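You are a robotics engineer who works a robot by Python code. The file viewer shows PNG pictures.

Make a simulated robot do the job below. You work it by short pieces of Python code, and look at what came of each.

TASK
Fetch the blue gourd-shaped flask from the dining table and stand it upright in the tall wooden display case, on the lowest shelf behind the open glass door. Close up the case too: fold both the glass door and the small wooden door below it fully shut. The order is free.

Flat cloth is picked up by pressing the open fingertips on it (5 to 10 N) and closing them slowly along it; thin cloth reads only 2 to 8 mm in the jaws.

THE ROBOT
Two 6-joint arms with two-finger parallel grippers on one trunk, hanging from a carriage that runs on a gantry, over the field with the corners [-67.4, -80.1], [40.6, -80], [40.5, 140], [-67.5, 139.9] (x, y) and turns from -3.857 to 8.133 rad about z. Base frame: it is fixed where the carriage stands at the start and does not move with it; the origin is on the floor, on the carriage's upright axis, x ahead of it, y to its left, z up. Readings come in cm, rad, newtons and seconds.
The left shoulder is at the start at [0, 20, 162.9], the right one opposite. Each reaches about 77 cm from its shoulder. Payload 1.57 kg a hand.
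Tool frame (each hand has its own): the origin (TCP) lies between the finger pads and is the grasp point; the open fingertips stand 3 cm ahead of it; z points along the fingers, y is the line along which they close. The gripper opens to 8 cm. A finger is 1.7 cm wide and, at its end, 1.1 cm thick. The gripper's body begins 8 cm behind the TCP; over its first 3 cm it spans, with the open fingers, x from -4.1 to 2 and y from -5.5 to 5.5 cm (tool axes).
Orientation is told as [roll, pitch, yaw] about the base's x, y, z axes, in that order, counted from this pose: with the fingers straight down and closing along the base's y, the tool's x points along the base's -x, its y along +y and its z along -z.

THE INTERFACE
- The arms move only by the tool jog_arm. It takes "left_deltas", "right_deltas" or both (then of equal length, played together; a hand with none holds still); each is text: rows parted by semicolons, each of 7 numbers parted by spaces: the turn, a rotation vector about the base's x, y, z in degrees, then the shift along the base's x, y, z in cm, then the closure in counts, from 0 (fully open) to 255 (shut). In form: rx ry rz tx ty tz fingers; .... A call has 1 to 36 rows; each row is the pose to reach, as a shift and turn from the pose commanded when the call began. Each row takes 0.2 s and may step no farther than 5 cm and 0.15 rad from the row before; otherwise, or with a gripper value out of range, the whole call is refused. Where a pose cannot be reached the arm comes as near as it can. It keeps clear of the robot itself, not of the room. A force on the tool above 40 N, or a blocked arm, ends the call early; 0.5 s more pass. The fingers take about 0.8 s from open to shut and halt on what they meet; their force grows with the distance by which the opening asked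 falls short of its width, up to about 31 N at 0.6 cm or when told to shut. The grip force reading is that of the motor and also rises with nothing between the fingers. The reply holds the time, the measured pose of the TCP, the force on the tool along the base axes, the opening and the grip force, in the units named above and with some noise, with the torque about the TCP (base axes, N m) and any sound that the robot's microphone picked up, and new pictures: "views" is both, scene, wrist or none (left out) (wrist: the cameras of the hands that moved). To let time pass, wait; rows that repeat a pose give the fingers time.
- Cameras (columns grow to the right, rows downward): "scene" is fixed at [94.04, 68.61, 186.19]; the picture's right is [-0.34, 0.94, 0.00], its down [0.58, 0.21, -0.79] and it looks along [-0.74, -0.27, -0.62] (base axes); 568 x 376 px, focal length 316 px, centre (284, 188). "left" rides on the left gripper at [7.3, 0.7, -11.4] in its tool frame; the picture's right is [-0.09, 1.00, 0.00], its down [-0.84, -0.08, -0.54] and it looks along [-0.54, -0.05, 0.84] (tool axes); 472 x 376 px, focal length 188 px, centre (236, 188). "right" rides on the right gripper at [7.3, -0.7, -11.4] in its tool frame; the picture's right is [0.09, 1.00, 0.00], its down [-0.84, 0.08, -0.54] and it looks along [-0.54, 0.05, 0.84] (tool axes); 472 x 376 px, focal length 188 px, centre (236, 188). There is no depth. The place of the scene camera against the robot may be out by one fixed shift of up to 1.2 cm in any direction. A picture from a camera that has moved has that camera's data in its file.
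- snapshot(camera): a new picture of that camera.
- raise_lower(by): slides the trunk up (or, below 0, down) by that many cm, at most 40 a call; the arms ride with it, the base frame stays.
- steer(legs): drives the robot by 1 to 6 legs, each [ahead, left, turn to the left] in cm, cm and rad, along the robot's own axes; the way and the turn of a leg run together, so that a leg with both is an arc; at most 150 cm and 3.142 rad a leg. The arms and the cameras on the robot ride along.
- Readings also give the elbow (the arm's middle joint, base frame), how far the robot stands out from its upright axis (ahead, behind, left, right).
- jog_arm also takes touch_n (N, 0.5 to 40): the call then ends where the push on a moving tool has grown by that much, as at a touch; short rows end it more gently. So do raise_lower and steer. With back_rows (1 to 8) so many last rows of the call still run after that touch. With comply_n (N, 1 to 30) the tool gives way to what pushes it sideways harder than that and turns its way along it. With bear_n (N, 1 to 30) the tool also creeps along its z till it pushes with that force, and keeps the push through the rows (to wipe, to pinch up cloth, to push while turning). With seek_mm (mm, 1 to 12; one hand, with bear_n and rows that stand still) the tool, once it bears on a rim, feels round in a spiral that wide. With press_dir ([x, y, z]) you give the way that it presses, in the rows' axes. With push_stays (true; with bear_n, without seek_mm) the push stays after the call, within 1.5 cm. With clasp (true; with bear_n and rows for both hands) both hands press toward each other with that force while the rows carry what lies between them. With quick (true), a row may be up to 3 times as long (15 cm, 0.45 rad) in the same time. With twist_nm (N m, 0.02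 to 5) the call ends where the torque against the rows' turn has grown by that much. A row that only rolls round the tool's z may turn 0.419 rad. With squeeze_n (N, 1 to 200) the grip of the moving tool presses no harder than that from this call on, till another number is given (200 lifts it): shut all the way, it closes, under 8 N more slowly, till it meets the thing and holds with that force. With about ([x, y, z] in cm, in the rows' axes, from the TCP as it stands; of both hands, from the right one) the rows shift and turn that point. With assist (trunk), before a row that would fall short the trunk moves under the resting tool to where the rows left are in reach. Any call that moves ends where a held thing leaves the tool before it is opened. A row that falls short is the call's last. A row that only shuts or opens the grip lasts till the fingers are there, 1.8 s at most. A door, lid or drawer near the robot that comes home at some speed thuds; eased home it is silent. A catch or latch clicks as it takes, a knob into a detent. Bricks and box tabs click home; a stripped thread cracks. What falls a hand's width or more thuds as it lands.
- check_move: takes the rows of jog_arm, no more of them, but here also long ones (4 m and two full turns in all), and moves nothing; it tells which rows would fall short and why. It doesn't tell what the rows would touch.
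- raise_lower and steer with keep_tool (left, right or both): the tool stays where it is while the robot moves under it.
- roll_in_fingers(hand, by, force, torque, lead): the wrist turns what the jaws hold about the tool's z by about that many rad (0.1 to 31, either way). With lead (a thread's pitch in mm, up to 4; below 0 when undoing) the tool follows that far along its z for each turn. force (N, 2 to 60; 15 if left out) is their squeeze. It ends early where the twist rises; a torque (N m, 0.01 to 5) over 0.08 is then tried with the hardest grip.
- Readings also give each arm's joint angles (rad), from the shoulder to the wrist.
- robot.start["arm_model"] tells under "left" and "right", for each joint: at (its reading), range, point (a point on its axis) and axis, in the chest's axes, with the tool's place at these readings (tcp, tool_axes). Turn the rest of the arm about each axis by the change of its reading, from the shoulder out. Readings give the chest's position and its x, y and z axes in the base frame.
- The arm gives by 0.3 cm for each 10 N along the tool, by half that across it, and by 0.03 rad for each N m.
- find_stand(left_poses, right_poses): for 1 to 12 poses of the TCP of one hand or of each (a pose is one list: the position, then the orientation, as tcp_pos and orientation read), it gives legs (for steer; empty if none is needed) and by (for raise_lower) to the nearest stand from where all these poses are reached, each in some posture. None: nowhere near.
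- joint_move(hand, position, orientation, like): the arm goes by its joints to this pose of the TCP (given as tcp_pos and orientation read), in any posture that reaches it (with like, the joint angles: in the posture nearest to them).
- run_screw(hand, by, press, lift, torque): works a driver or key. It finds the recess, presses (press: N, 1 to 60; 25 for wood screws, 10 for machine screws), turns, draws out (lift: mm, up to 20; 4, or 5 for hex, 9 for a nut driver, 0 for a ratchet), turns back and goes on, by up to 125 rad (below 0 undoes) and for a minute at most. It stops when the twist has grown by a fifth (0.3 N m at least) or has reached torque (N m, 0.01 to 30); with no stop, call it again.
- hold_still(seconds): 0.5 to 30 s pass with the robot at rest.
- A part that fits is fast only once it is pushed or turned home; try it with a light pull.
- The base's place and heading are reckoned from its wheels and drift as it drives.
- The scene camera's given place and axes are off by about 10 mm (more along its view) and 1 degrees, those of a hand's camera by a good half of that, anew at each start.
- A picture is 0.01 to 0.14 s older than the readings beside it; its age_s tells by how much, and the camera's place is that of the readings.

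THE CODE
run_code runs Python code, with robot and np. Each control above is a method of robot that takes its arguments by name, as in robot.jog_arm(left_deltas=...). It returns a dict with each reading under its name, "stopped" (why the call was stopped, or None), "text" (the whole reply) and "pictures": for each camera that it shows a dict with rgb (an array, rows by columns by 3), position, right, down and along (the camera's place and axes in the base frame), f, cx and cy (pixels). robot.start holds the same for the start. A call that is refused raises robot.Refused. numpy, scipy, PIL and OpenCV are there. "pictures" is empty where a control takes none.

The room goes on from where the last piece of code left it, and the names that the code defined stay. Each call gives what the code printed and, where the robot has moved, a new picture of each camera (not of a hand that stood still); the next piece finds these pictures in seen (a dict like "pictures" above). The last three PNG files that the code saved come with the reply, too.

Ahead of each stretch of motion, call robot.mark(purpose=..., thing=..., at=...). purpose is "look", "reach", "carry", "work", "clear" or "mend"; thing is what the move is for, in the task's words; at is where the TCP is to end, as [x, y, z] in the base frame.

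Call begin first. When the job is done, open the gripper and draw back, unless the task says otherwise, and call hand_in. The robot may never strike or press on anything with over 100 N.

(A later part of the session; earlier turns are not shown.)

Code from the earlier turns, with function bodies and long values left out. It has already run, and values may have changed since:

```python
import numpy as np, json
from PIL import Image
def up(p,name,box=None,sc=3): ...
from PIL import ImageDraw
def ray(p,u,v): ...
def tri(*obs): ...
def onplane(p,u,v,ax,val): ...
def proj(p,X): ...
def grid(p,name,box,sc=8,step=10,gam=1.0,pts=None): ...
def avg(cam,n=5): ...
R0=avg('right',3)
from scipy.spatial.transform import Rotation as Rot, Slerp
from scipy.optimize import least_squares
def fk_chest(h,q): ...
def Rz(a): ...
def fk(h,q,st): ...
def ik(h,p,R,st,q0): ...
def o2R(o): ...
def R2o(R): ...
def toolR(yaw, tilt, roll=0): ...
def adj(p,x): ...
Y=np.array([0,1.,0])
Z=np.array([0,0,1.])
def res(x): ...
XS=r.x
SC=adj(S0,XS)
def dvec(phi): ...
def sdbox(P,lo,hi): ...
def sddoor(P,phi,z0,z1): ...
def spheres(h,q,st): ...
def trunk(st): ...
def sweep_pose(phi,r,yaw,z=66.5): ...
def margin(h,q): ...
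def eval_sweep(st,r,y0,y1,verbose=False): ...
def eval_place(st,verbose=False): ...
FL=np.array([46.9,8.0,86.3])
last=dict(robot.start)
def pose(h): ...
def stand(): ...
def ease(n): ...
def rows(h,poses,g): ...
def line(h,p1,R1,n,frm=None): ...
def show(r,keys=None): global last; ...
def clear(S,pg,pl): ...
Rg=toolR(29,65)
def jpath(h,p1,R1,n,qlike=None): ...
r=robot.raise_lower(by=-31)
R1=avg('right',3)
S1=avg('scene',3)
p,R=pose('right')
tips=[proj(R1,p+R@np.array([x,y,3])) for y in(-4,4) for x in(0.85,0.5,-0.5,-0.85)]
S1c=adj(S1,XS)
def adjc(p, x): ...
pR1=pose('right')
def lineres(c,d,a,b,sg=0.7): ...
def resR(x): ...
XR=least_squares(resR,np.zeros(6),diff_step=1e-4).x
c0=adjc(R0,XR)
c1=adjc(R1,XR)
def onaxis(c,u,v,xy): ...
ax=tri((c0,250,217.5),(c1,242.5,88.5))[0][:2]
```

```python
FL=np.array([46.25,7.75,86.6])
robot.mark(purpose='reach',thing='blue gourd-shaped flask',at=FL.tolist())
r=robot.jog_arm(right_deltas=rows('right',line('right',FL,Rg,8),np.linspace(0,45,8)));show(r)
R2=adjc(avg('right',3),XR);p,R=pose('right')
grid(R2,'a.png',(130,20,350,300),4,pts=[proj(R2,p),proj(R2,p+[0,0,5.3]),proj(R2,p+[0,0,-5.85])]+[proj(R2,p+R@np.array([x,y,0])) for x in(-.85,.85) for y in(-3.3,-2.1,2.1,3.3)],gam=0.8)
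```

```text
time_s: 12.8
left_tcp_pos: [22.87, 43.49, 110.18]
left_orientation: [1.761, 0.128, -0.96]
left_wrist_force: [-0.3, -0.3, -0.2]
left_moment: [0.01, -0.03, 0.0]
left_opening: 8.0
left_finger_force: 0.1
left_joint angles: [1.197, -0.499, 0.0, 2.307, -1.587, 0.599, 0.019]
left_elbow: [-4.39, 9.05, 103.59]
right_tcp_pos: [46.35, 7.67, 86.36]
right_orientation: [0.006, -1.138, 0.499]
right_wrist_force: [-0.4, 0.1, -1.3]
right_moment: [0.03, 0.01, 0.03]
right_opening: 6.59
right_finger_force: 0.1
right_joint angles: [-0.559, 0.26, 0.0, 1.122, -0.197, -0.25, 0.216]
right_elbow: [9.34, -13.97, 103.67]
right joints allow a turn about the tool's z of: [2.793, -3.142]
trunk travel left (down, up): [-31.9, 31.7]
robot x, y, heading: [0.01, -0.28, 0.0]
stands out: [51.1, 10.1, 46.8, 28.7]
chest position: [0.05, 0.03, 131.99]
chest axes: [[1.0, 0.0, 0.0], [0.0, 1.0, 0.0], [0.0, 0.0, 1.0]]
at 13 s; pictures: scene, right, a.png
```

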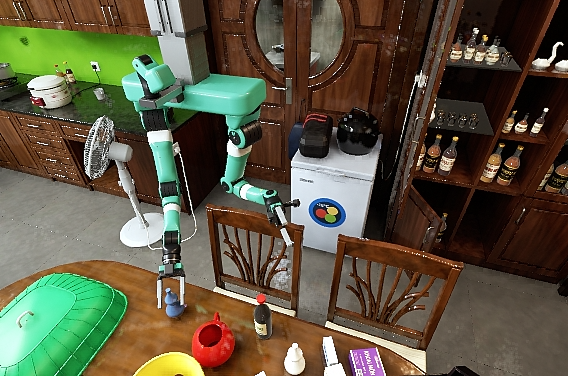

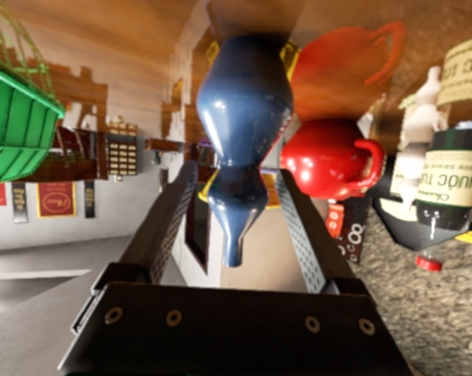

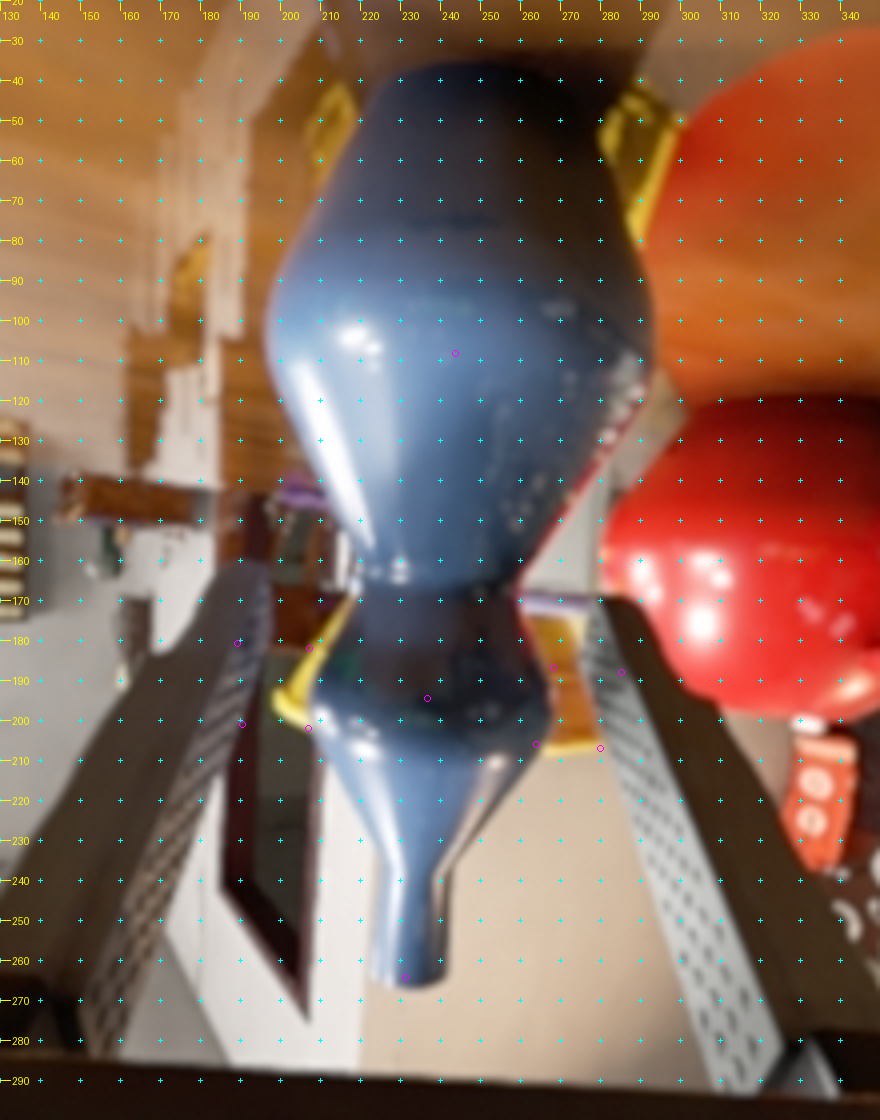

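```python
p,R=pose('right');GZ=p[2]
r=robot.jog_arm(right_deltas=rows('right',[(p,R)]*2,255),squeeze_n=22);show(r)
if 3.4<r['right_opening']<4.6:
    robot.mark(purpose='carry',thing='blue gourd-shaped flask',at=[-99,119,77])
    p,R=pose('right')
    Rc=toolR(10,65);pc=np.array([36,-14,132-37.5])
    n=14;path=[];sl=Slerp([0,1],Rot.from_matrix([R,Rc]))
    for i in range(1,n+1):
        t=i/n;tz=0.5-0.5*np.cos(np.pi*min(1,t/0.6));u=max(0,(t-0.2)/0.8);u=0.5-0.5*np.cos(np.pi*u)
        path.append((np.r_[p[:2]+(pc[:2]-p[:2])*u,p[2]+(pc[2]-p[2])*tz],sl(u).as_matrix()))
    q=np.array(last['right_joint angles'])
    for P,RR in path[1::2]:
        q,e=ik('right',P,RR,stand(),q);print(P.round(1),q.round(2),round(e,2),clear(spheres('right',q,stand()),90,60)['chair'])
    ck=robot.check_move(right_deltas=rows('right',path,255))['text'];print(ck)
    if ck.startswith('every'):
        r=robot.jog_arm(right_deltas=rows('right',path,255));show(r)
```

```text
time_s: 14.2
left_tcp_pos: [22.87, 43.49, 110.18]
left_orientation: [1.761, 0.128, -0.96]
left_wrist_force: [0.7, -0.2, 0.6]
left_mean force: [0.06, 0.0, -0.02]
left_moment: [0.03, 0.03, 0.01]
left_opening: 8.0
left_finger_force: 0.0
left_joint angles: [1.197, -0.499, 0.0, 2.307, -1.587, 0.599, 0.019]
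left_elbow: [-4.39, 9.05, 103.59]
right_tcp_pos: [46.33, 7.7, 86.36]
right_orientation: [0.006, -1.138, 0.499]
right_wrist_force: [0.0, -0.7, 0.3]
right_mean force: [-0.21, 0.32, 0.02]
right_moment: [0.0, 0.01, 0.01]
right_opening: 4.43
right_finger_force: 18.6
right_joint angles: [-0.56, 0.26, 0.0, 1.122, -0.201, -0.25, 0.22]
right_elbow: [9.34, -13.97, 103.67]
right joints allow a turn about the tool's z of: [2.793, -3.142]
trunk travel left (down, up): [-31.9, 31.7]
robot x, y, heading: [0.01, -0.28, 0.0]
stands out: [50.5, 10.1, 46.8, 28.7]
chest position: [0.05, 0.03, 131.99]
chest axes: [[1.0, 0.0, 0.0], [0.0, 1.0, 0.0], [0.0, 0.0, 1.0]]
[46.3  7.7 87.4] [-0.56  0.25  0.    1.18 -0.16 -0.3   0.18] 0.0 5.7
[46.   7.1 90.1] [-0.55  0.2   0.    1.36 -0.12 -0.43  0.14] 0.0 6.3
[44.4  3.6 93. ] [-0.52  0.09  0.    1.63 -0.12 -0.59  0.14] 0.0 7.2
[41.7 -1.9 94.5] [-0.45 -0.06  0.    1.88 -0.13 -0.68  0.14] 0.0 9.1
[38.9 -7.9 94.5] [-0.33 -0.22  0.    2.03 -0.1  -0.68  0.1 ] 0.0 11.0
[ 36.8 -12.3  94.5] [-0.21 -0.33  0.    2.11 -0.01 -0.65  0.01] 0.0 12.9
[ 36.  -14.   94.5] [-0.15 -0.36  0.    2.14  0.04 -0.64 -0.04] 0.0 13.7
every row is in reach
time_s: 17.5
left_tcp_pos: [22.87, 43.49, 110.17]
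left_orientation: [1.761, 0.128, -0.96]
left_wrist_force: [0.6, -0.2, -0.2]
left_moment: [0.01, 0.03, 0.0]
left_opening: 8.0
left_finger_force: 0.0
left_joint angles: [1.199, -0.499, 0.0, 2.307, -1.587, 0.599, 0.019]
left_elbow: [-4.39, 9.05, 103.59]
right_tcp_pos: [35.79, -13.91, 94.52]
right_orientation: [0.007, -1.132, 0.172]
right_wrist_force: [0.0, 0.0, -2.1]
right_moment: [0.05, -0.02, 0.0]
right_opening: 4.44
right_finger_force: 18.9
right_joint angles: [-0.152, -0.367, 0.0, 2.143, 0.042, -0.644, -0.042]
right_elbow: [-7.37, -21.19, 102.49]
right joints allow a turn about the tool's z of: [2.967, -2.967]
trunk travel left (down, up): [-31.9, 31.7]
robot x, y, heading: [0.01, -0.28, 0.0]
stands out: [39.4, 13.5, 46.8, 27.1]
chest position: [0.04, 0.03, 131.99]
chest axes: [[1.0, 0.0, -0.0001], [0.0, 1.0, 0.0], [0.0001, 0.0, 1.0]]
at 18 s; pictures: scene, right
```

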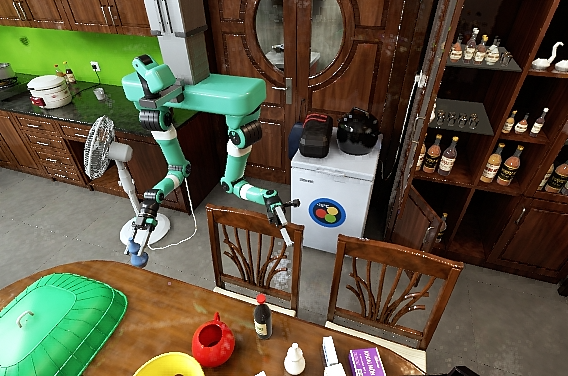

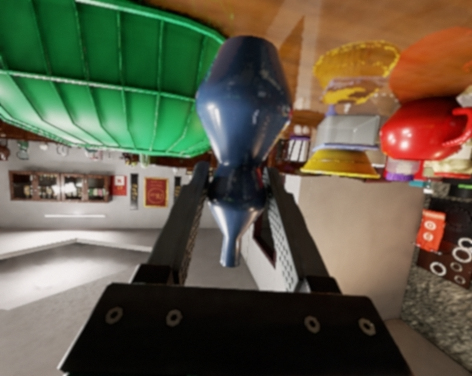

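```python
def trunk(st):
    S=[np.r_[np.array(st[:3])+Rz(st[3])@[0,y,14],9.5] for y in(-18,-9,0,9,18)]
    S+=[np.r_[np.array(st[:3])+Rz(st[3])@np.array(v),r] for v,r in[((22,0,24),7),((23,5,24),6),((12,0,20),6)]]
    return np.array(S)
def leg_to(a,b):
    th=b[2]-a[2];d=Rz(-a[2])[:2,:2]@(np.array(b[:2])-np.array(a[:2]))
    if abs(th)<1e-4: return [float(d[0]),float(d[1]),0.]
    V=np.array([[np.sin(th),-(1-np.cos(th))],[1-np.cos(th),np.sin(th)]])/th
    v=np.linalg.solve(V,d);return [float(v[0]),float(v[1]),float(th)]
def sim(a,legs,n=12):
    x=np.array(a,float);out=[]
    for l in legs:
        for i in range(n):
            x[:2]+=Rz(x[2]+l[2]/n/2)[:2,:2]@np.array(l[:2])/n;x[2]+=l[2]/n;out.append(x.copy())
    return out
def allS(st,flask=True):
    S=np.r_[spheres('left',last['left_joint angles'],st),spheres('right',last['right_joint angles'],st),trunk(st)]
    ex=[]
    for h in('left','right'):
        p,R,_=fk(h,last[h+'_joint angles'],st)
        ex+=[np.r_[p+R@[0,y,z],1.2] for y in(-4.5,4.5) for z in(-4,2.5)]
        if h=='right' and flask: ex+=[np.r_[p+[0,0,-6.3],3.4]]
    return np.r_[S,ex]
def chk(wps,z,flask=True):
    legs=[leg_to(a,b) for a,b in zip(wps,wps[1:])];m={}
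    for x in sim(wps[0],legs):
        for k,v in clear(allS([x[0],x[1],z,x[2]],flask),90,60).items(): m[k]=min(m.get(k,999),v)
    print(np.round(legs,2).tolist(),m,'xmax',max(x[0] for x in sim(wps[0],legs)).round(1));return legs
for w in([(0,-.3,0),(0,55,1.65),(-5,112,3.3)],[(0,-.3,0),(2,50,1.9),(-5,112,3.3)],[(0,-.3,0),(5,55,1.65),(-8,112,3.3)],[(0,-.3,0),(8,35,-1),(12,72,-2),(6,111,-2.99)]):
    chk(w,149)
r=robot.raise_lower(by=17);show(r)
```

```text
[[45.62, 42.14, 1.65], [44.0, -46.84, 1.65]] {'glass': 5.4, 'low': 39.1, 'case': 43.2, 'chair': 6.8, 'frz': 40.6, 'table': 25.8} xmax 12.1
[[49.14, 32.27, 1.9], [41.25, -53.81, 1.4]] {'glass': 17.3, 'low': 39.1, 'case': 44.2, 'chair': 6.8, 'frz': 38.7, 'table': 25.8} xmax 13.9
[[49.43, 38.02, 1.65], [51.06, -41.29, 1.65]] {'glass': 7.0, 'low': 38.4, 'case': 41.2, 'chair': 6.8, 'frz': 43.1, 'table': 25.8} xmax 14.7
[[-10.33, 36.31, -1.0], [-38.2, 6.89, -1.0], [-19.49, -36.2, -0.99]] {'glass': 8.2, 'low': 39.5, 'case': 51.3, 'chair': 6.8, 'frz': 37.8, 'table': 25.8} xmax 12.0
time_s: 20.3
left_tcp_pos: [22.71, 43.53, 127.11]
left_orientation: [1.761, 0.128, -0.96]
left_wrist_force: [0.2, 0.0, -0.4]
left_moment: [-0.01, 0.0, -0.02]
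left_opening: 8.0
left_finger_force: 0.1
left_joint angles: [1.201, -0.499, 0.0, 2.306, -1.585, 0.602, 0.017]
left_elbow: [-4.24, 9.18, 121.06]
right_tcp_pos: [35.76, -13.92, 111.45]
right_orientation: [0.007, -1.132, 0.172]
right_wrist_force: [0.2, 0.1, -1.9]
right_moment: [0.01, 0.0, -0.04]
right_opening: 4.43
right_finger_force: 18.1
right_joint angles: [-0.152, -0.367, 0.0, 2.147, 0.04, -0.648, -0.04]
right_elbow: [-7.62, -21.06, 119.13]
trunk travel left (down, up): [-48.9, 14.7]
robot x, y, heading: [0.01, -0.28, 0.0]
stands out: [39.4, 13.5, 46.8, 27.2]
chest position: [-0.03, 0.06, 148.82]
chest axes: [[1.0, 0.0, -0.0001], [0.0, 1.0, 0.0], [0.0001, 0.0, 1.0]]
at 20 s; pictures: scene, right, left
```

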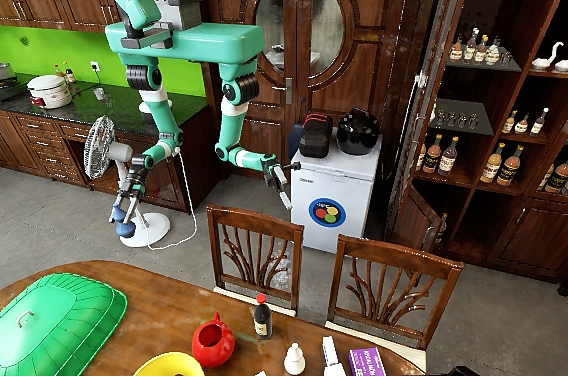

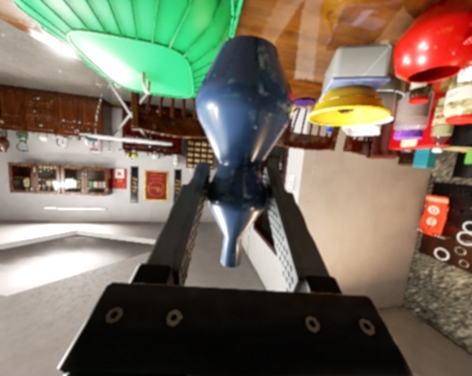

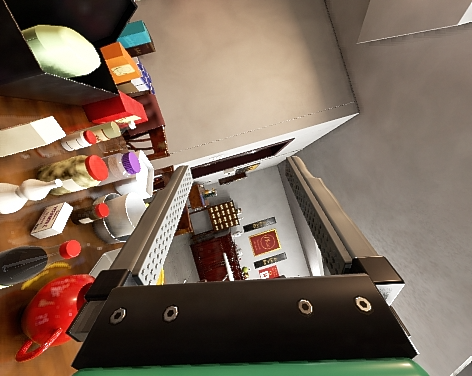

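```python
r=robot.steer(legs=[leg_to(last['robot x, y, heading'],(2,50,1.9))]);show(r)
b=r['robot x, y, heading']
RA=adjc(robot.snapshot(camera='right')['pictures']['right'],XR);LA=robot.snapshot(camera='left')['pictures']['left']
if np.hypot(b[0]-2,b[1]-50)<6 and not r['stopped']:
    r=robot.steer(legs=[leg_to(b,(-7,112,3.3))]);show(r)
R3=adjc(avg('right',3),XR);L3=avg('left',3);S3=adj(avg('scene',3),XS)
up(R3,'a.png',sc=3);up(L3,'b.png',sc=3)
```

```text
time_s: 25.1
left_tcp_pos: [-45.69, 58.99, 127.08]
left_orientation: [1.76, 0.128, 0.911]
left_wrist_force: [-0.5, -0.1, -0.1]
left_moment: [0.04, -0.02, -0.01]
left_opening: 8.0
left_finger_force: 0.1
left_joint angles: [1.197, -0.497, 0.0, 2.309, -1.592, 0.599, 0.024]
left_elbow: [-5.11, 43.14, 120.58]
right_tcp_pos: [5.29, 88.18, 111.44]
right_orientation: [0.006, -1.132, 2.044]
right_wrist_force: [-0.2, -0.9, -1.6]
right_moment: [0.0, 0.01, 0.02]
right_opening: 4.43
right_finger_force: 19.0
right_joint angles: [-0.154, -0.367, 0.0, 2.147, 0.038, -0.648, -0.038]
right_elbow: [25.44, 48.99, 119.23]
trunk travel left (down, up): [-48.8, 14.8]
robot x, y, heading: [2.54, 49.93, 1.867]
stands out: [39.4, 13.5, 46.8, 27.2]
chest position: [2.59, 49.99, 148.89]
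chest axes: [[-0.2948, 0.9556, 0.0001], [-0.9556, -0.2948, 0.0], [0.0, -0.0001, 1.0]]
cut short: leg 1
time_s: 29.0
left_tcp_pos: [-22.27, 66.13, 127.23]
left_orientation: [1.758, 0.128, 2.327]
left_wrist_force: [1.2, 0.1, 0.4]
left_moment: [0.0, -0.01, 0.01]
left_opening: 8.0
left_finger_force: 0.0
left_joint angles: [1.197, -0.499, 0.0, 2.309, -1.592, 0.597, 0.024]
left_elbow: [-0.73, 104.0, 120.61]
right_tcp_pos: [-43.39, 121.01, 111.45]
right_orientation: [0.007, -1.132, -2.826]
right_wrist_force: [0.5, 0.3, -1.7]
right_moment: [0.04, 0.0, -0.01]
right_opening: 4.43
right_finger_force: 18.4
right_joint angles: [-0.152, -0.367, 0.0, 2.147, 0.038, -0.648, -0.04]
right_elbow: [-1.42, 134.54, 119.28]
trunk travel left (down, up): [-48.8, 14.8]
robot x, y, heading: [-5.59, 112.52, -2.999]
stands out: [39.4, 13.5, 46.8, 27.1]
chest position: [-5.9, 112.53, 148.78]
chest axes: [[-0.9895, -0.1444, -0.0002], [0.1444, -0.9895, 0.0002], [-0.0002, 0.0002, 1.0]]
cut short: leg 1
at 29 s; pictures: scene, right, left, a.png, b.png
```

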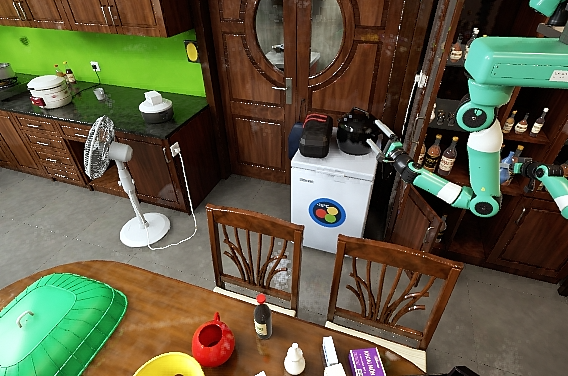

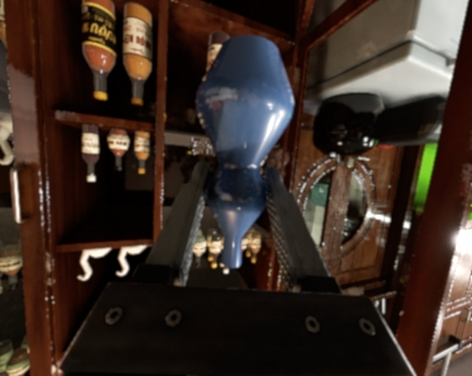

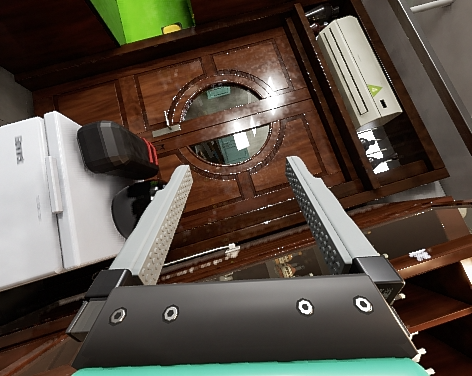

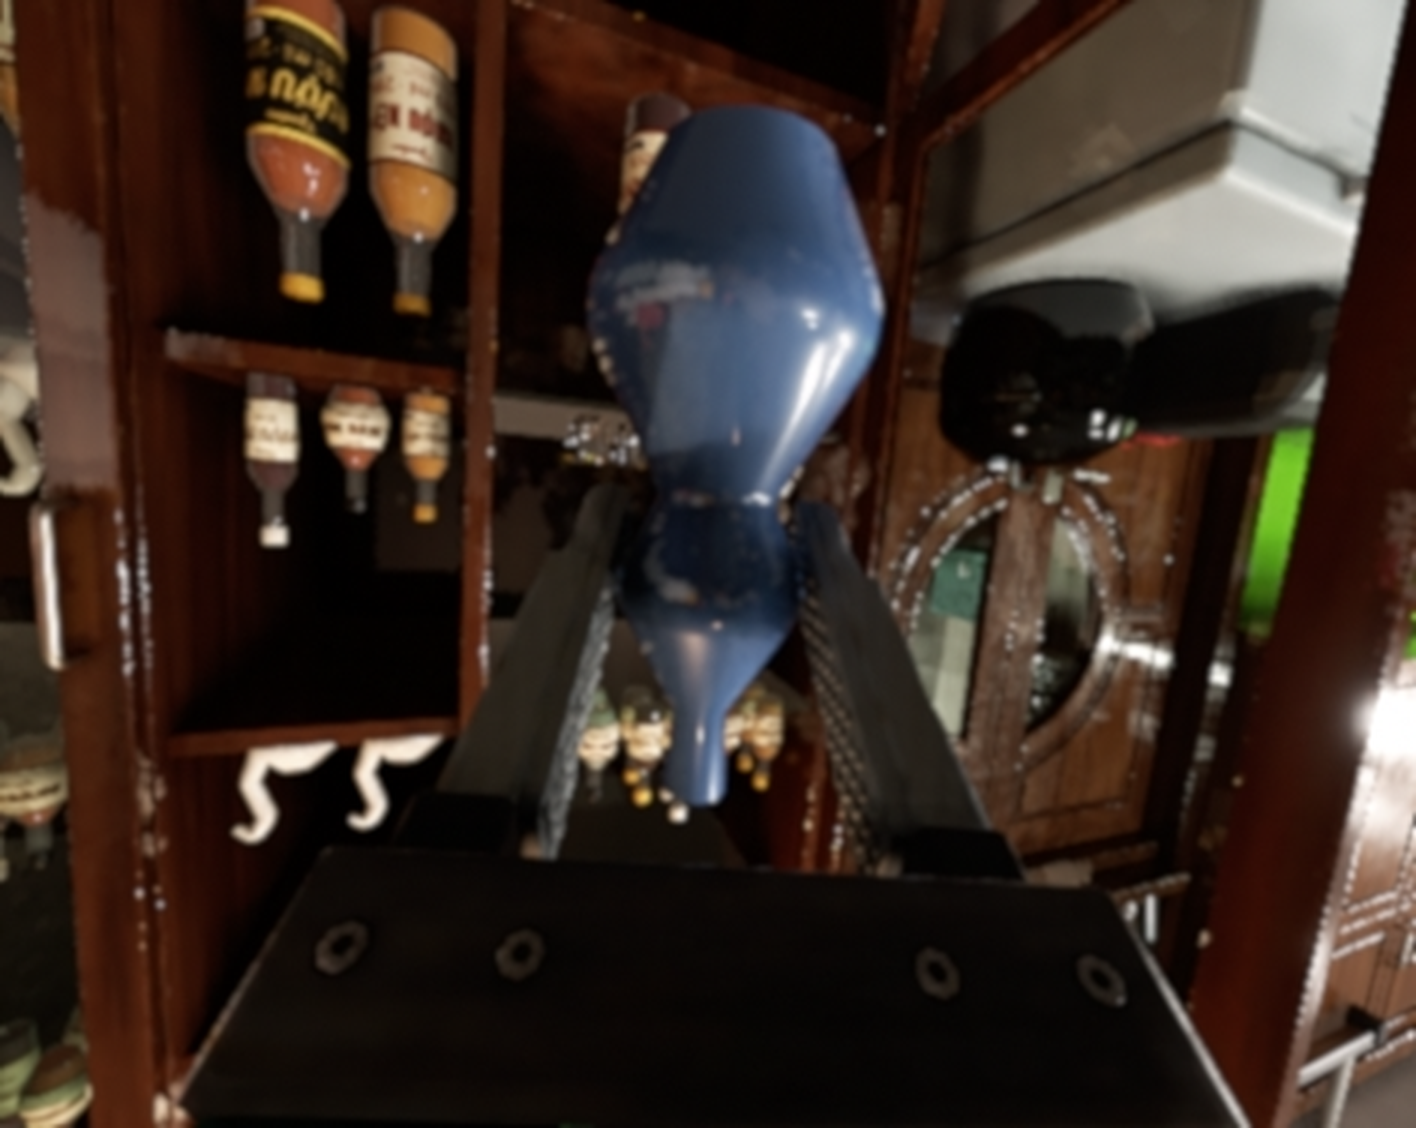

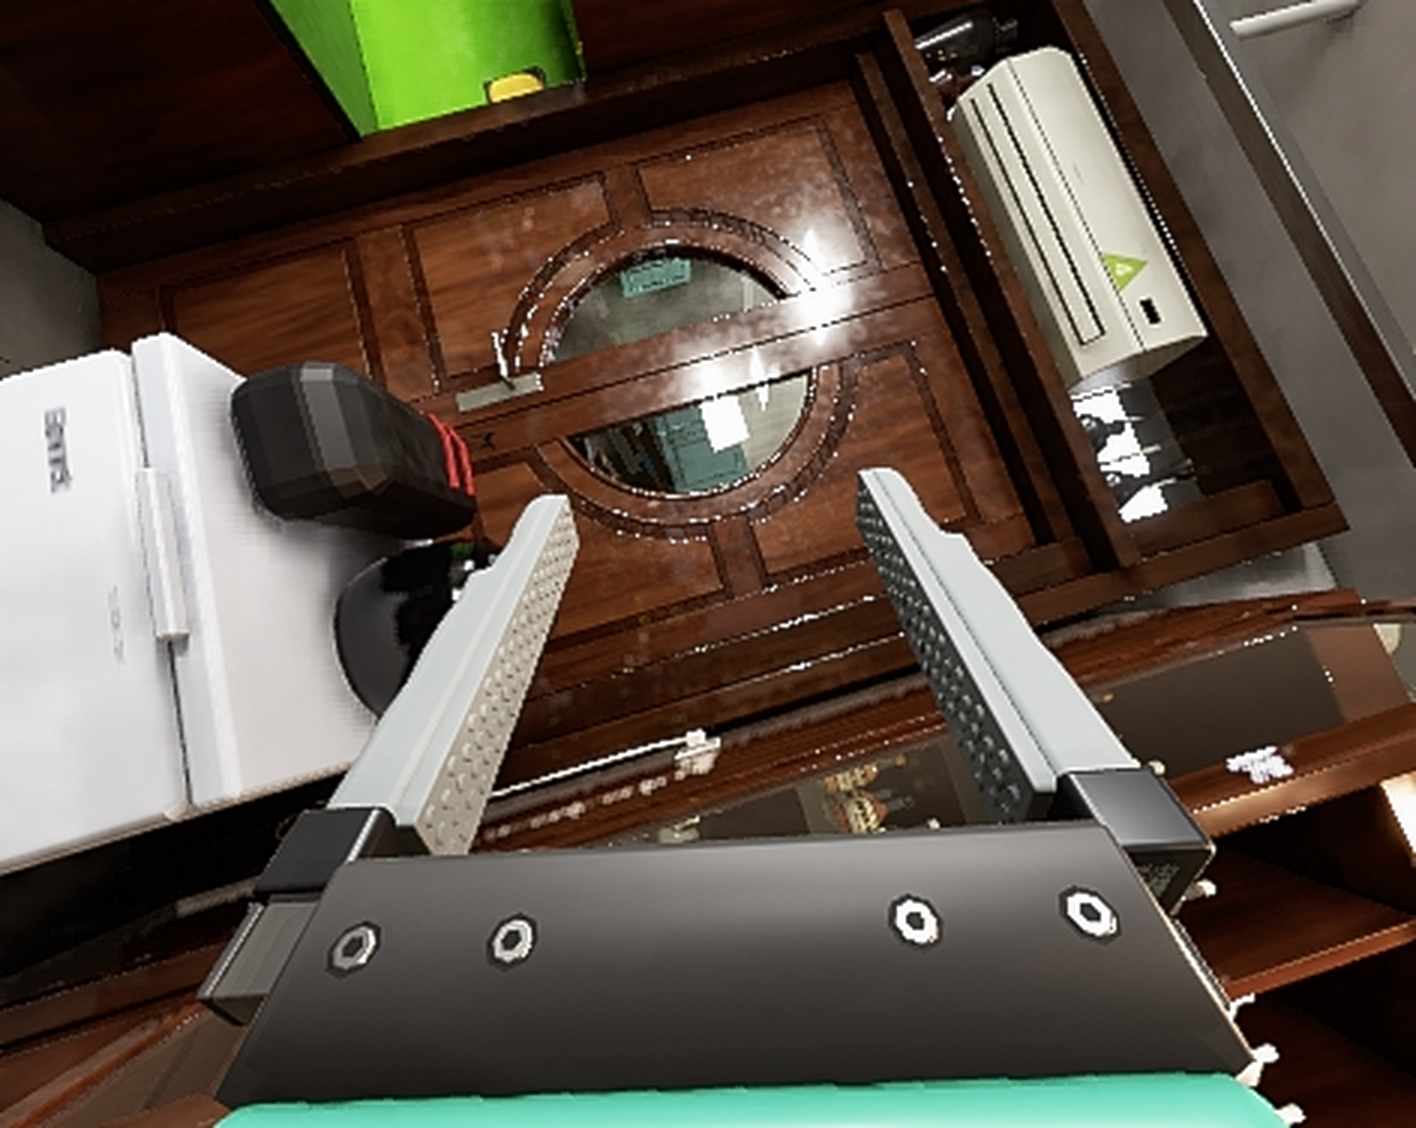

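```python
def robpts():
    out=[]
    for h in('left','right'):
        p,R=pose(h);w=last[h+'_opening']/2+0.55
        out+=[p+R@np.array([0,sg*w,3]) for sg in(-1,1)]+[p+R@np.array([7.3,0,-11.4]),np.array(last[h+'_elbow'])]
        out+=[fk(h,last[h+'_joint angles'],stand())[2][i] for i in(1,5)]
    return out
grid(S3,'a.png',(350,90,568,230),6,pts=[proj(S3,x) for x in robpts()],gam=0.8)
def rect(c,name,ax,val,ar,zr,sc=12,gam=0.6,step=5):
    # picture of the plane x=val (ax 0) or y=val (ax 1): columns = the other level axis, rows = z downward
    A=np.arange(ar[0],ar[1],1/sc);Zs=np.arange(zr[1],zr[0],-1/sc);AA,ZZ=np.meshgrid(A,Zs)
    P=np.stack([np.full_like(AA,val),AA,ZZ] if ax==0 else [AA,np.full_like(AA,val),ZZ],-1)-c['position']
    z=P@c['along'];u=c['cx']+c['f']*(P@c['right'])/z-0.5;v=c['cy']+c['f']*(P@c['down'])/z-0.5;u[z<=0]=-9
    import cv2
    im=cv2.remap((255*(c['rgb']/255.)**gam).astype(np.uint8),u.astype(np.float32),v.astype(np.float32),cv2.INTER_CUBIC)
    im=Image.fromarray(im);d=ImageDraw.Draw(im)
    for a in range(int(np.ceil(ar[0]/step))*step,int(ar[1]),step):
        Xp=(a-ar[0])*sc;d.text((Xp+2,2),str(a),fill=(255,255,0))
        for zz in range(int(np.ceil(zr[0]/step))*step,int(zr[1]),step):
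            Yp=(zr[1]-zz)*sc;d.line([(Xp-3,Yp),(Xp+3,Yp)],fill=(0,255,255));d.line([(Xp,Yp-3),(Xp,Yp+3)],fill=(0,255,255))
            if Xp<step*sc: d.text((2,Yp+2),str(zz),fill=(255,255,0))
    im.save(name)
rect(R3,'b.png',0,-91.6,(70,165),(55,145))
rect(SC,'c.png',0,-91.6,(70,165),(55,145))
for n,a,b in[('cap salmon',(101,96.5),(520.7,147.8)),('cap yel',(137.5,101.5),(501.8,145)),('white cap',(91.5,178.5),(546,110)),('up white',(226.5,270.5),(476,30.5)),('up yel',(214.5,265.5),(485,37.5))]:
    print(n,tri((R3,*a),(SC,*b)))
```

```text
cap salmon (array([-98.23, 143.09,  93.49]), [0.14, 0.14])
cap yel (array([-100.25,  134.12,   92.66]), [0.1, 0.1])
white cap (array([-97.23, 145.42, 116.99]), [0.18, 0.18])
up white (array([-97.87, 101.22, 152.47]), [0.09, 0.09])
up yel (array([-97.93, 106.27, 149.61]), [0.21, 0.21])
at 29 s; pictures: a.png, b.png, c.png
```

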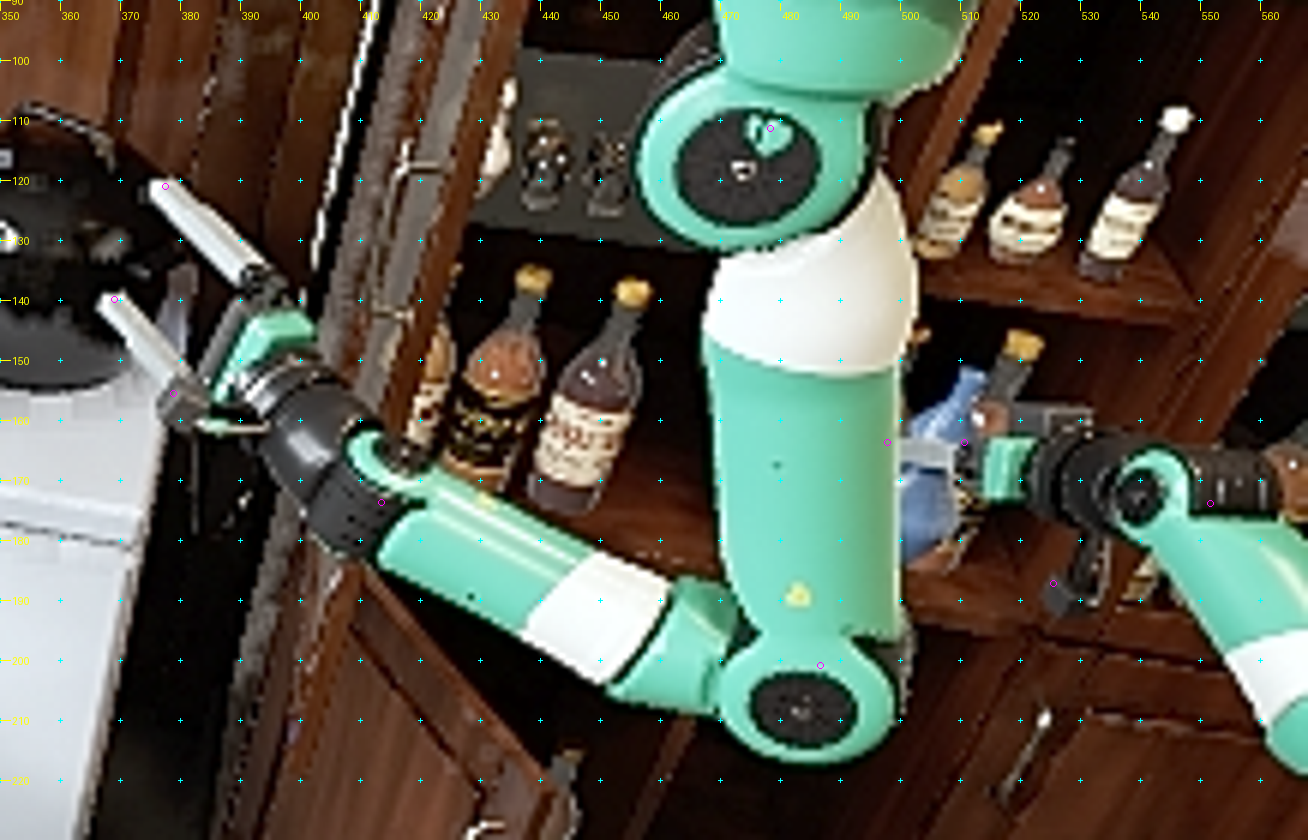

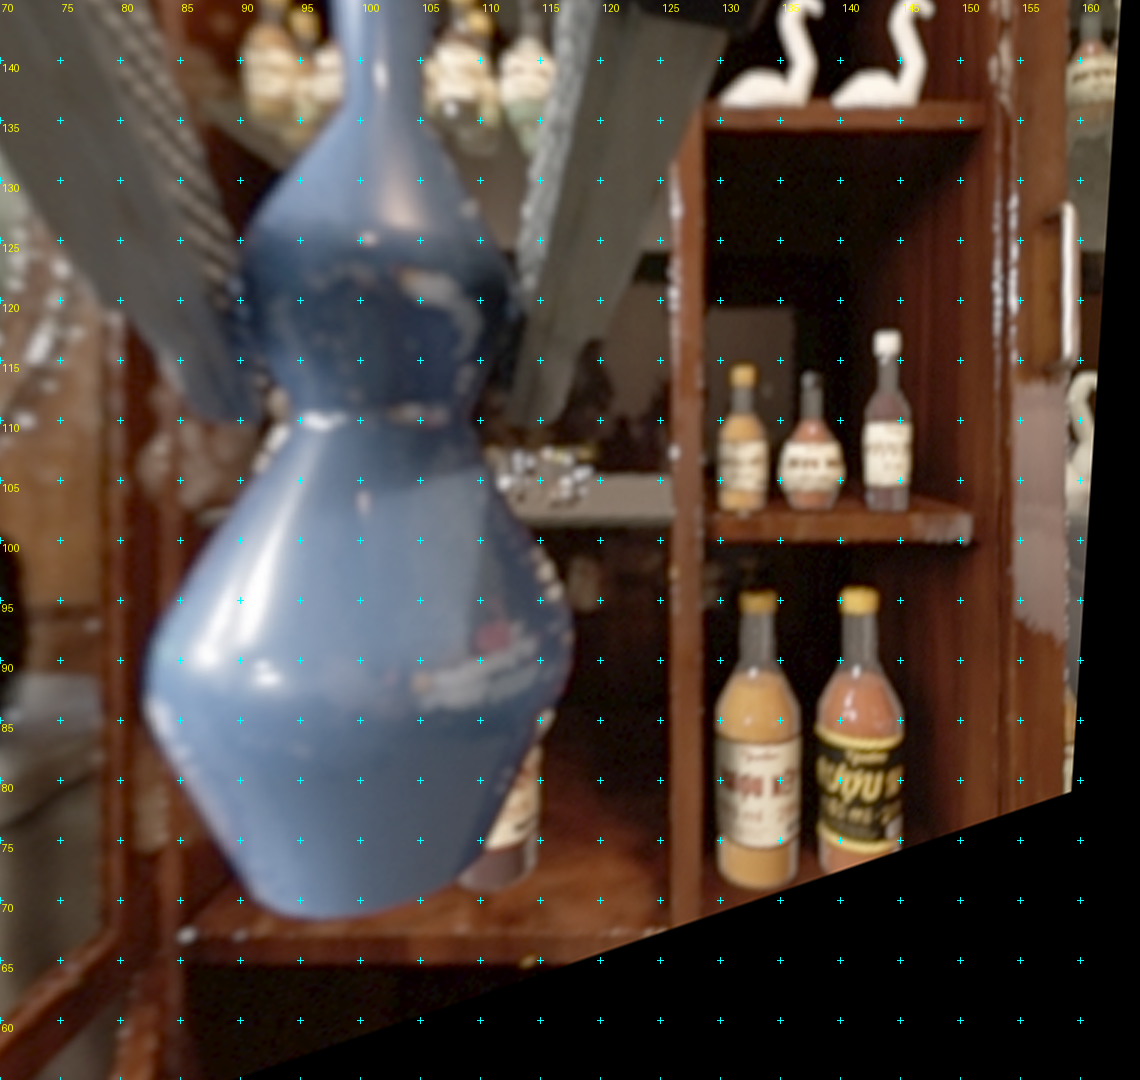

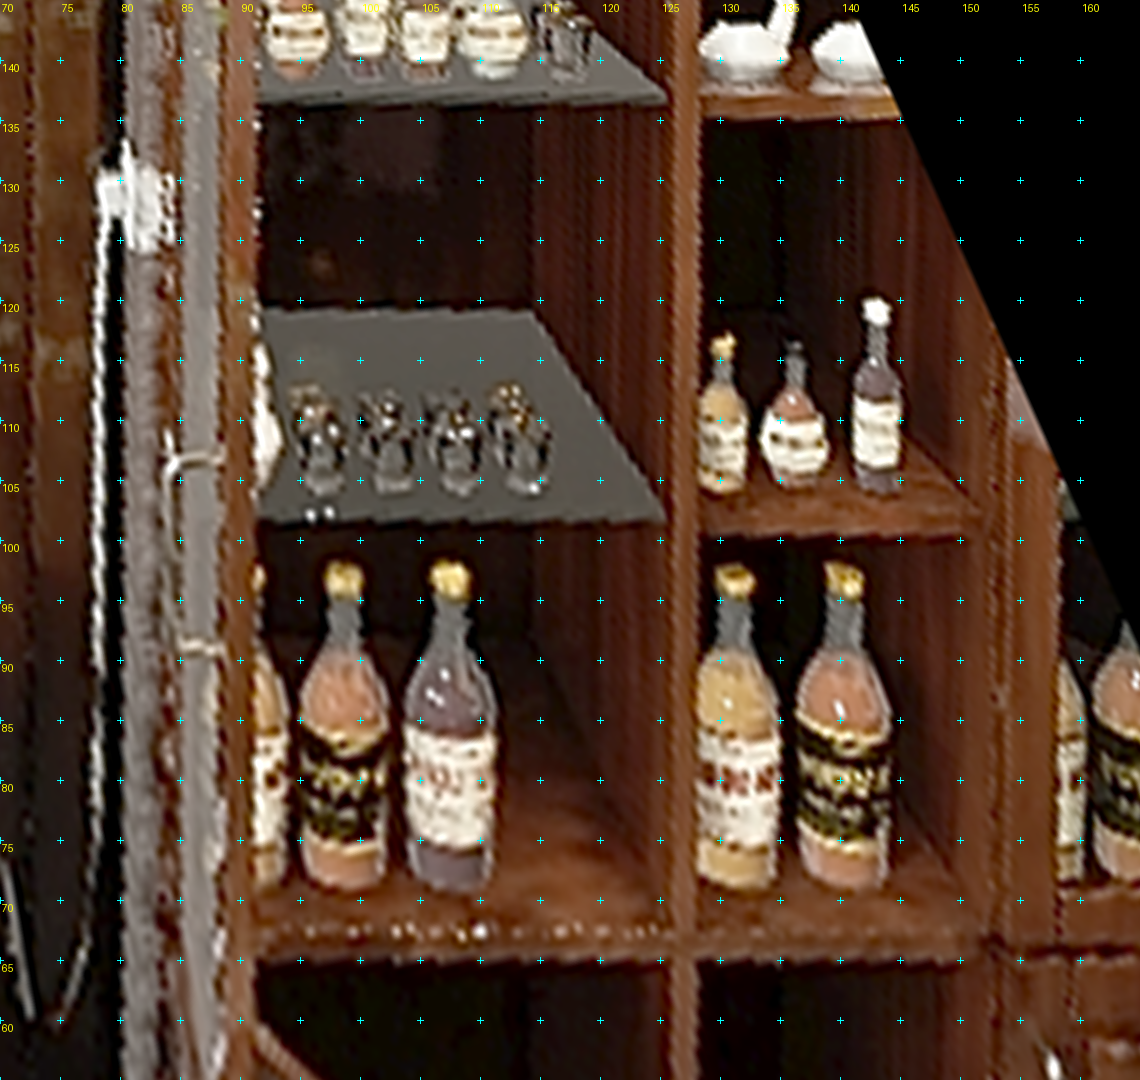

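```python
def vline(obs):
    A=[];b=[]
    for c,u,v in obs:
        o,d=ray(c,u,v);n=np.array([-d[1],d[0]]);n/=np.linalg.norm(n);A.append(n);b.append(n@o[:2])
    return np.linalg.lstsq(np.array(A),np.array(b),rcond=None)[0].round(2)
rect(R3,'a.png',1,85.3,(-95,-35),(55,135),sc=12)
grid(R3,'b.png',(280,0,472,376),3,gam=0.6)
up(LA,'c.png',sc=3)
b=last['robot x, y, heading'];b=[b[0],b[1],b[2]%(2*np.pi)]
for tgt in([-37,112,3.30],[-38,111,3.30],[-37,110,3.27]):
    chk([b,tgt],149);st=[tgt[0],tgt[1],116,tgt[2]];print(clear(allS(st),90,60),fk('right',last['right_joint angles'],st)[0].round(1))
    q=np.array(last['right_joint angles'])
    for P,yaw in(([-84,119.5,78.5],184),([-91,119.5,78.2],181),([-99,119.5,77.5],180),([-99,119.5,76],180)):
        q,e=ik('right',np.array(P),toolR(yaw,65),st,q);print('  ',q.round(2),round(e,2))
```

```text
[[31.13, -4.2, 0.02]] {'glass': 5.5, 'low': 37.9, 'case': 12.2, 'chair': 21.2, 'frz': 36.6, 'table': 51.7} xmax -8.2
{'glass': 5.5, 'low': 19.4, 'case': 12.2, 'chair': 28.4, 'frz': 12.3, 'table': 59.5} [-74.6 120.1  78.6]
   [-0.27 -0.04  0.    1.85 -0.48 -0.76  0.52] 0.0
   [-0.21  0.19  0.    1.56 -0.51 -0.7   0.56] 0.0
   [-0.15  0.48  0.    1.08 -0.59 -0.52  0.66] 0.0
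   [-0.15  0.49  0.    1.   -0.67 -0.46  0.75] 0.0
[[32.27, -3.36, 0.02]] {'glass': 5.2, 'low': 37.8, 'case': 11.2, 'chair': 21.3, 'frz': 36.2, 'table': 51.7} xmax -8.3
{'glass': 5.2, 'low': 19.0, 'case': 11.2, 'chair': 29.4, 'frz': 11.3, 'table': 60.5} [-75.6 119.1  78.6]
   [-0.25 -0.08  0.    1.9  -0.46 -0.76  0.49] 0.0
   [-0.19  0.14  0.    1.62 -0.48 -0.71  0.52] 0.0
   [-0.13  0.42  0.    1.17 -0.53 -0.54  0.59] 0.0
   [-0.13  0.43  0.    1.09 -0.6  -0.48  0.67] 0.0
[[31.46, -1.75, -0.01]] {'glass': 5.0, 'low': 37.8, 'case': 12.6, 'chair': 21.2, 'frz': 36.1, 'table': 51.7} xmax -8.2
{'glass': 5.0, 'low': 18.5, 'case': 12.6, 'chair': 28.6, 'frz': 10.9, 'table': 59.7} [-74.3 119.2  78.6]
   [-0.22 -0.04  0.    1.86 -0.39 -0.73  0.42] 0.0
   [-0.18  0.19  0.    1.56 -0.43 -0.68  0.47] 0.0
   [-0.13  0.48  0.    1.08 -0.51 -0.49  0.57] 0.0
   [-0.13  0.49  0.    0.99 -0.59 -0.43  0.66] 0.0
at 29 s; pictures: a.png, b.png, c.png
```

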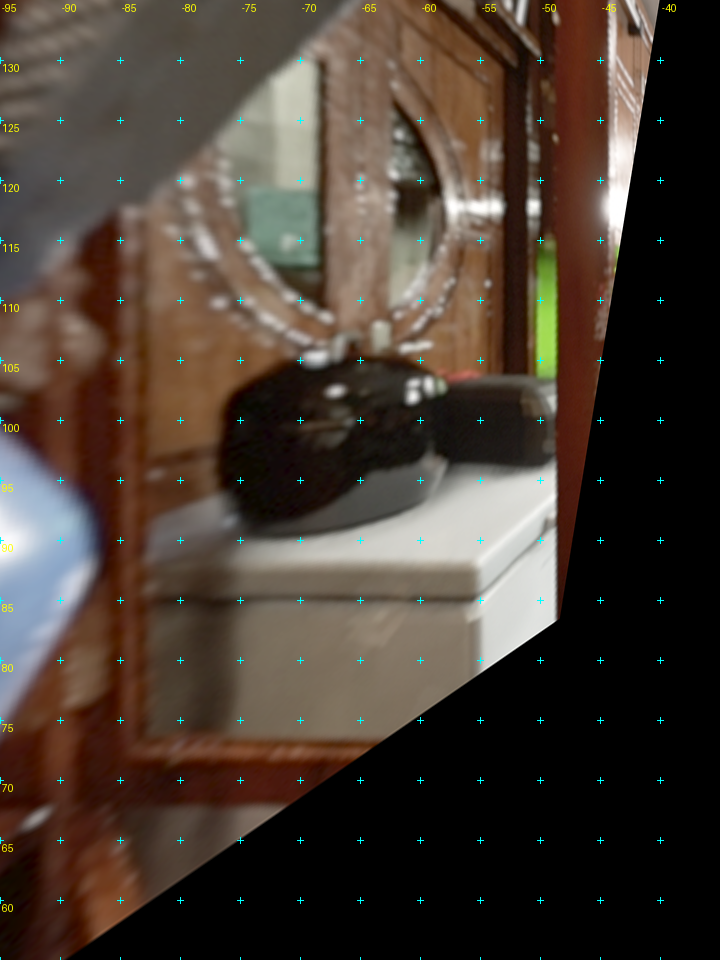

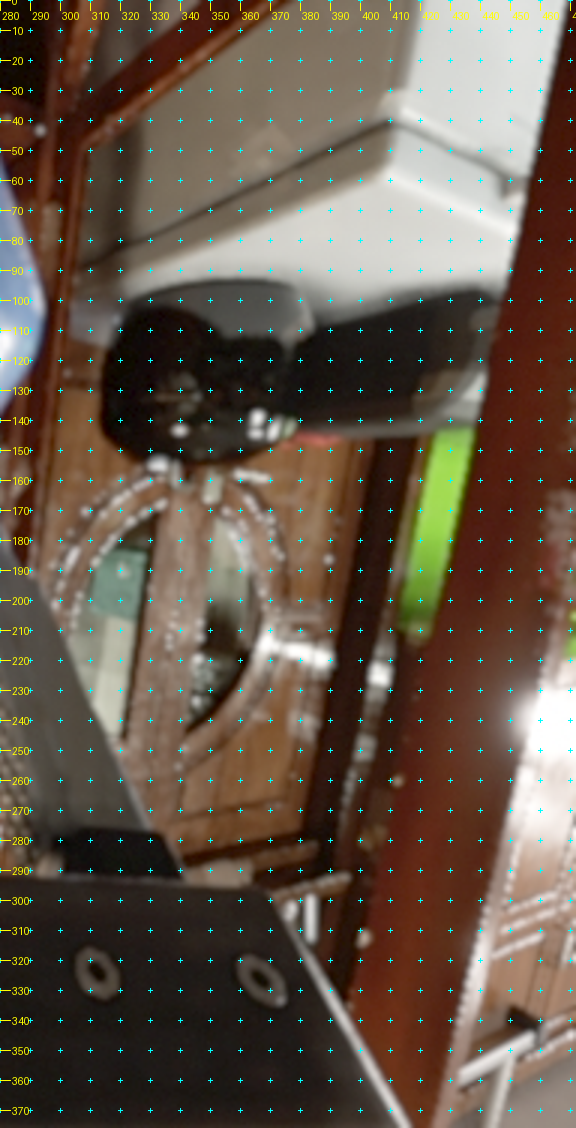

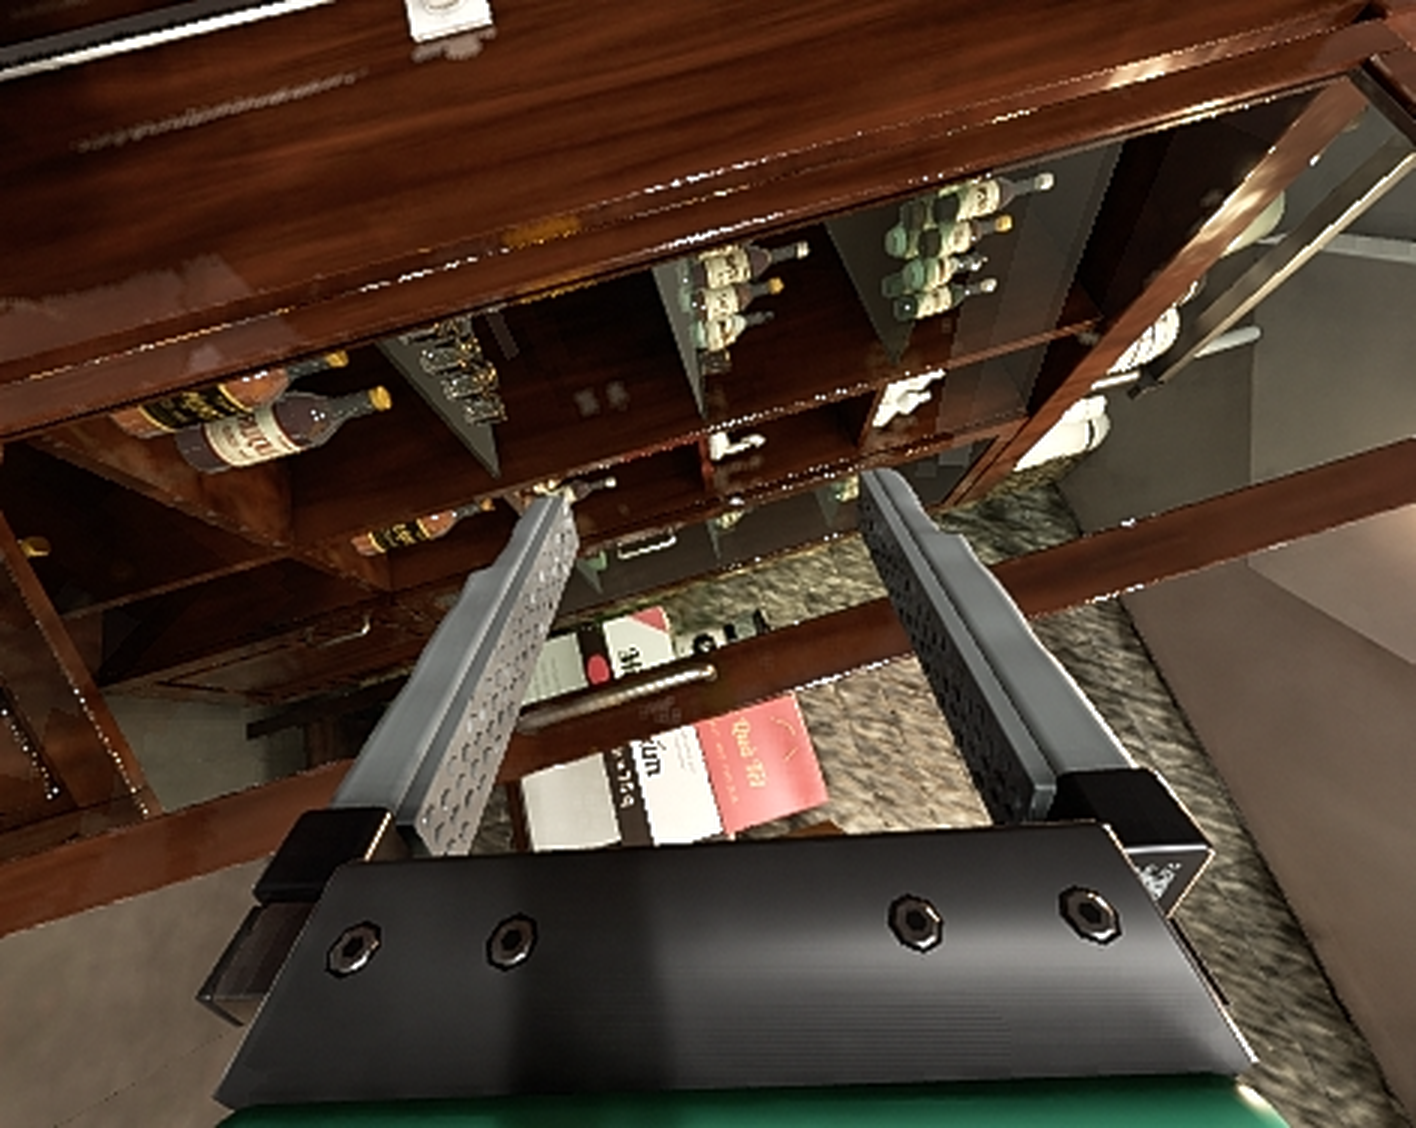

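```python
pL3=pose('left')
print([proj(L3,pL3[0]+pL3[1]@np.array([x,y,3])).round(1) for y in(-4,4) for x in(.85,-.85)])
grid(L3,'a.png',(165,145,315,200),8,gam=0.7)
grid(LA,'b.png',(0,100,250,320),5,gam=0.6)
```

```text
[array([186.4, 162.5]), array([190.8, 179.8]), array([282. , 154.4]), array([281.2, 172.6])]
at 29 s; pictures: a.png, b.png
```

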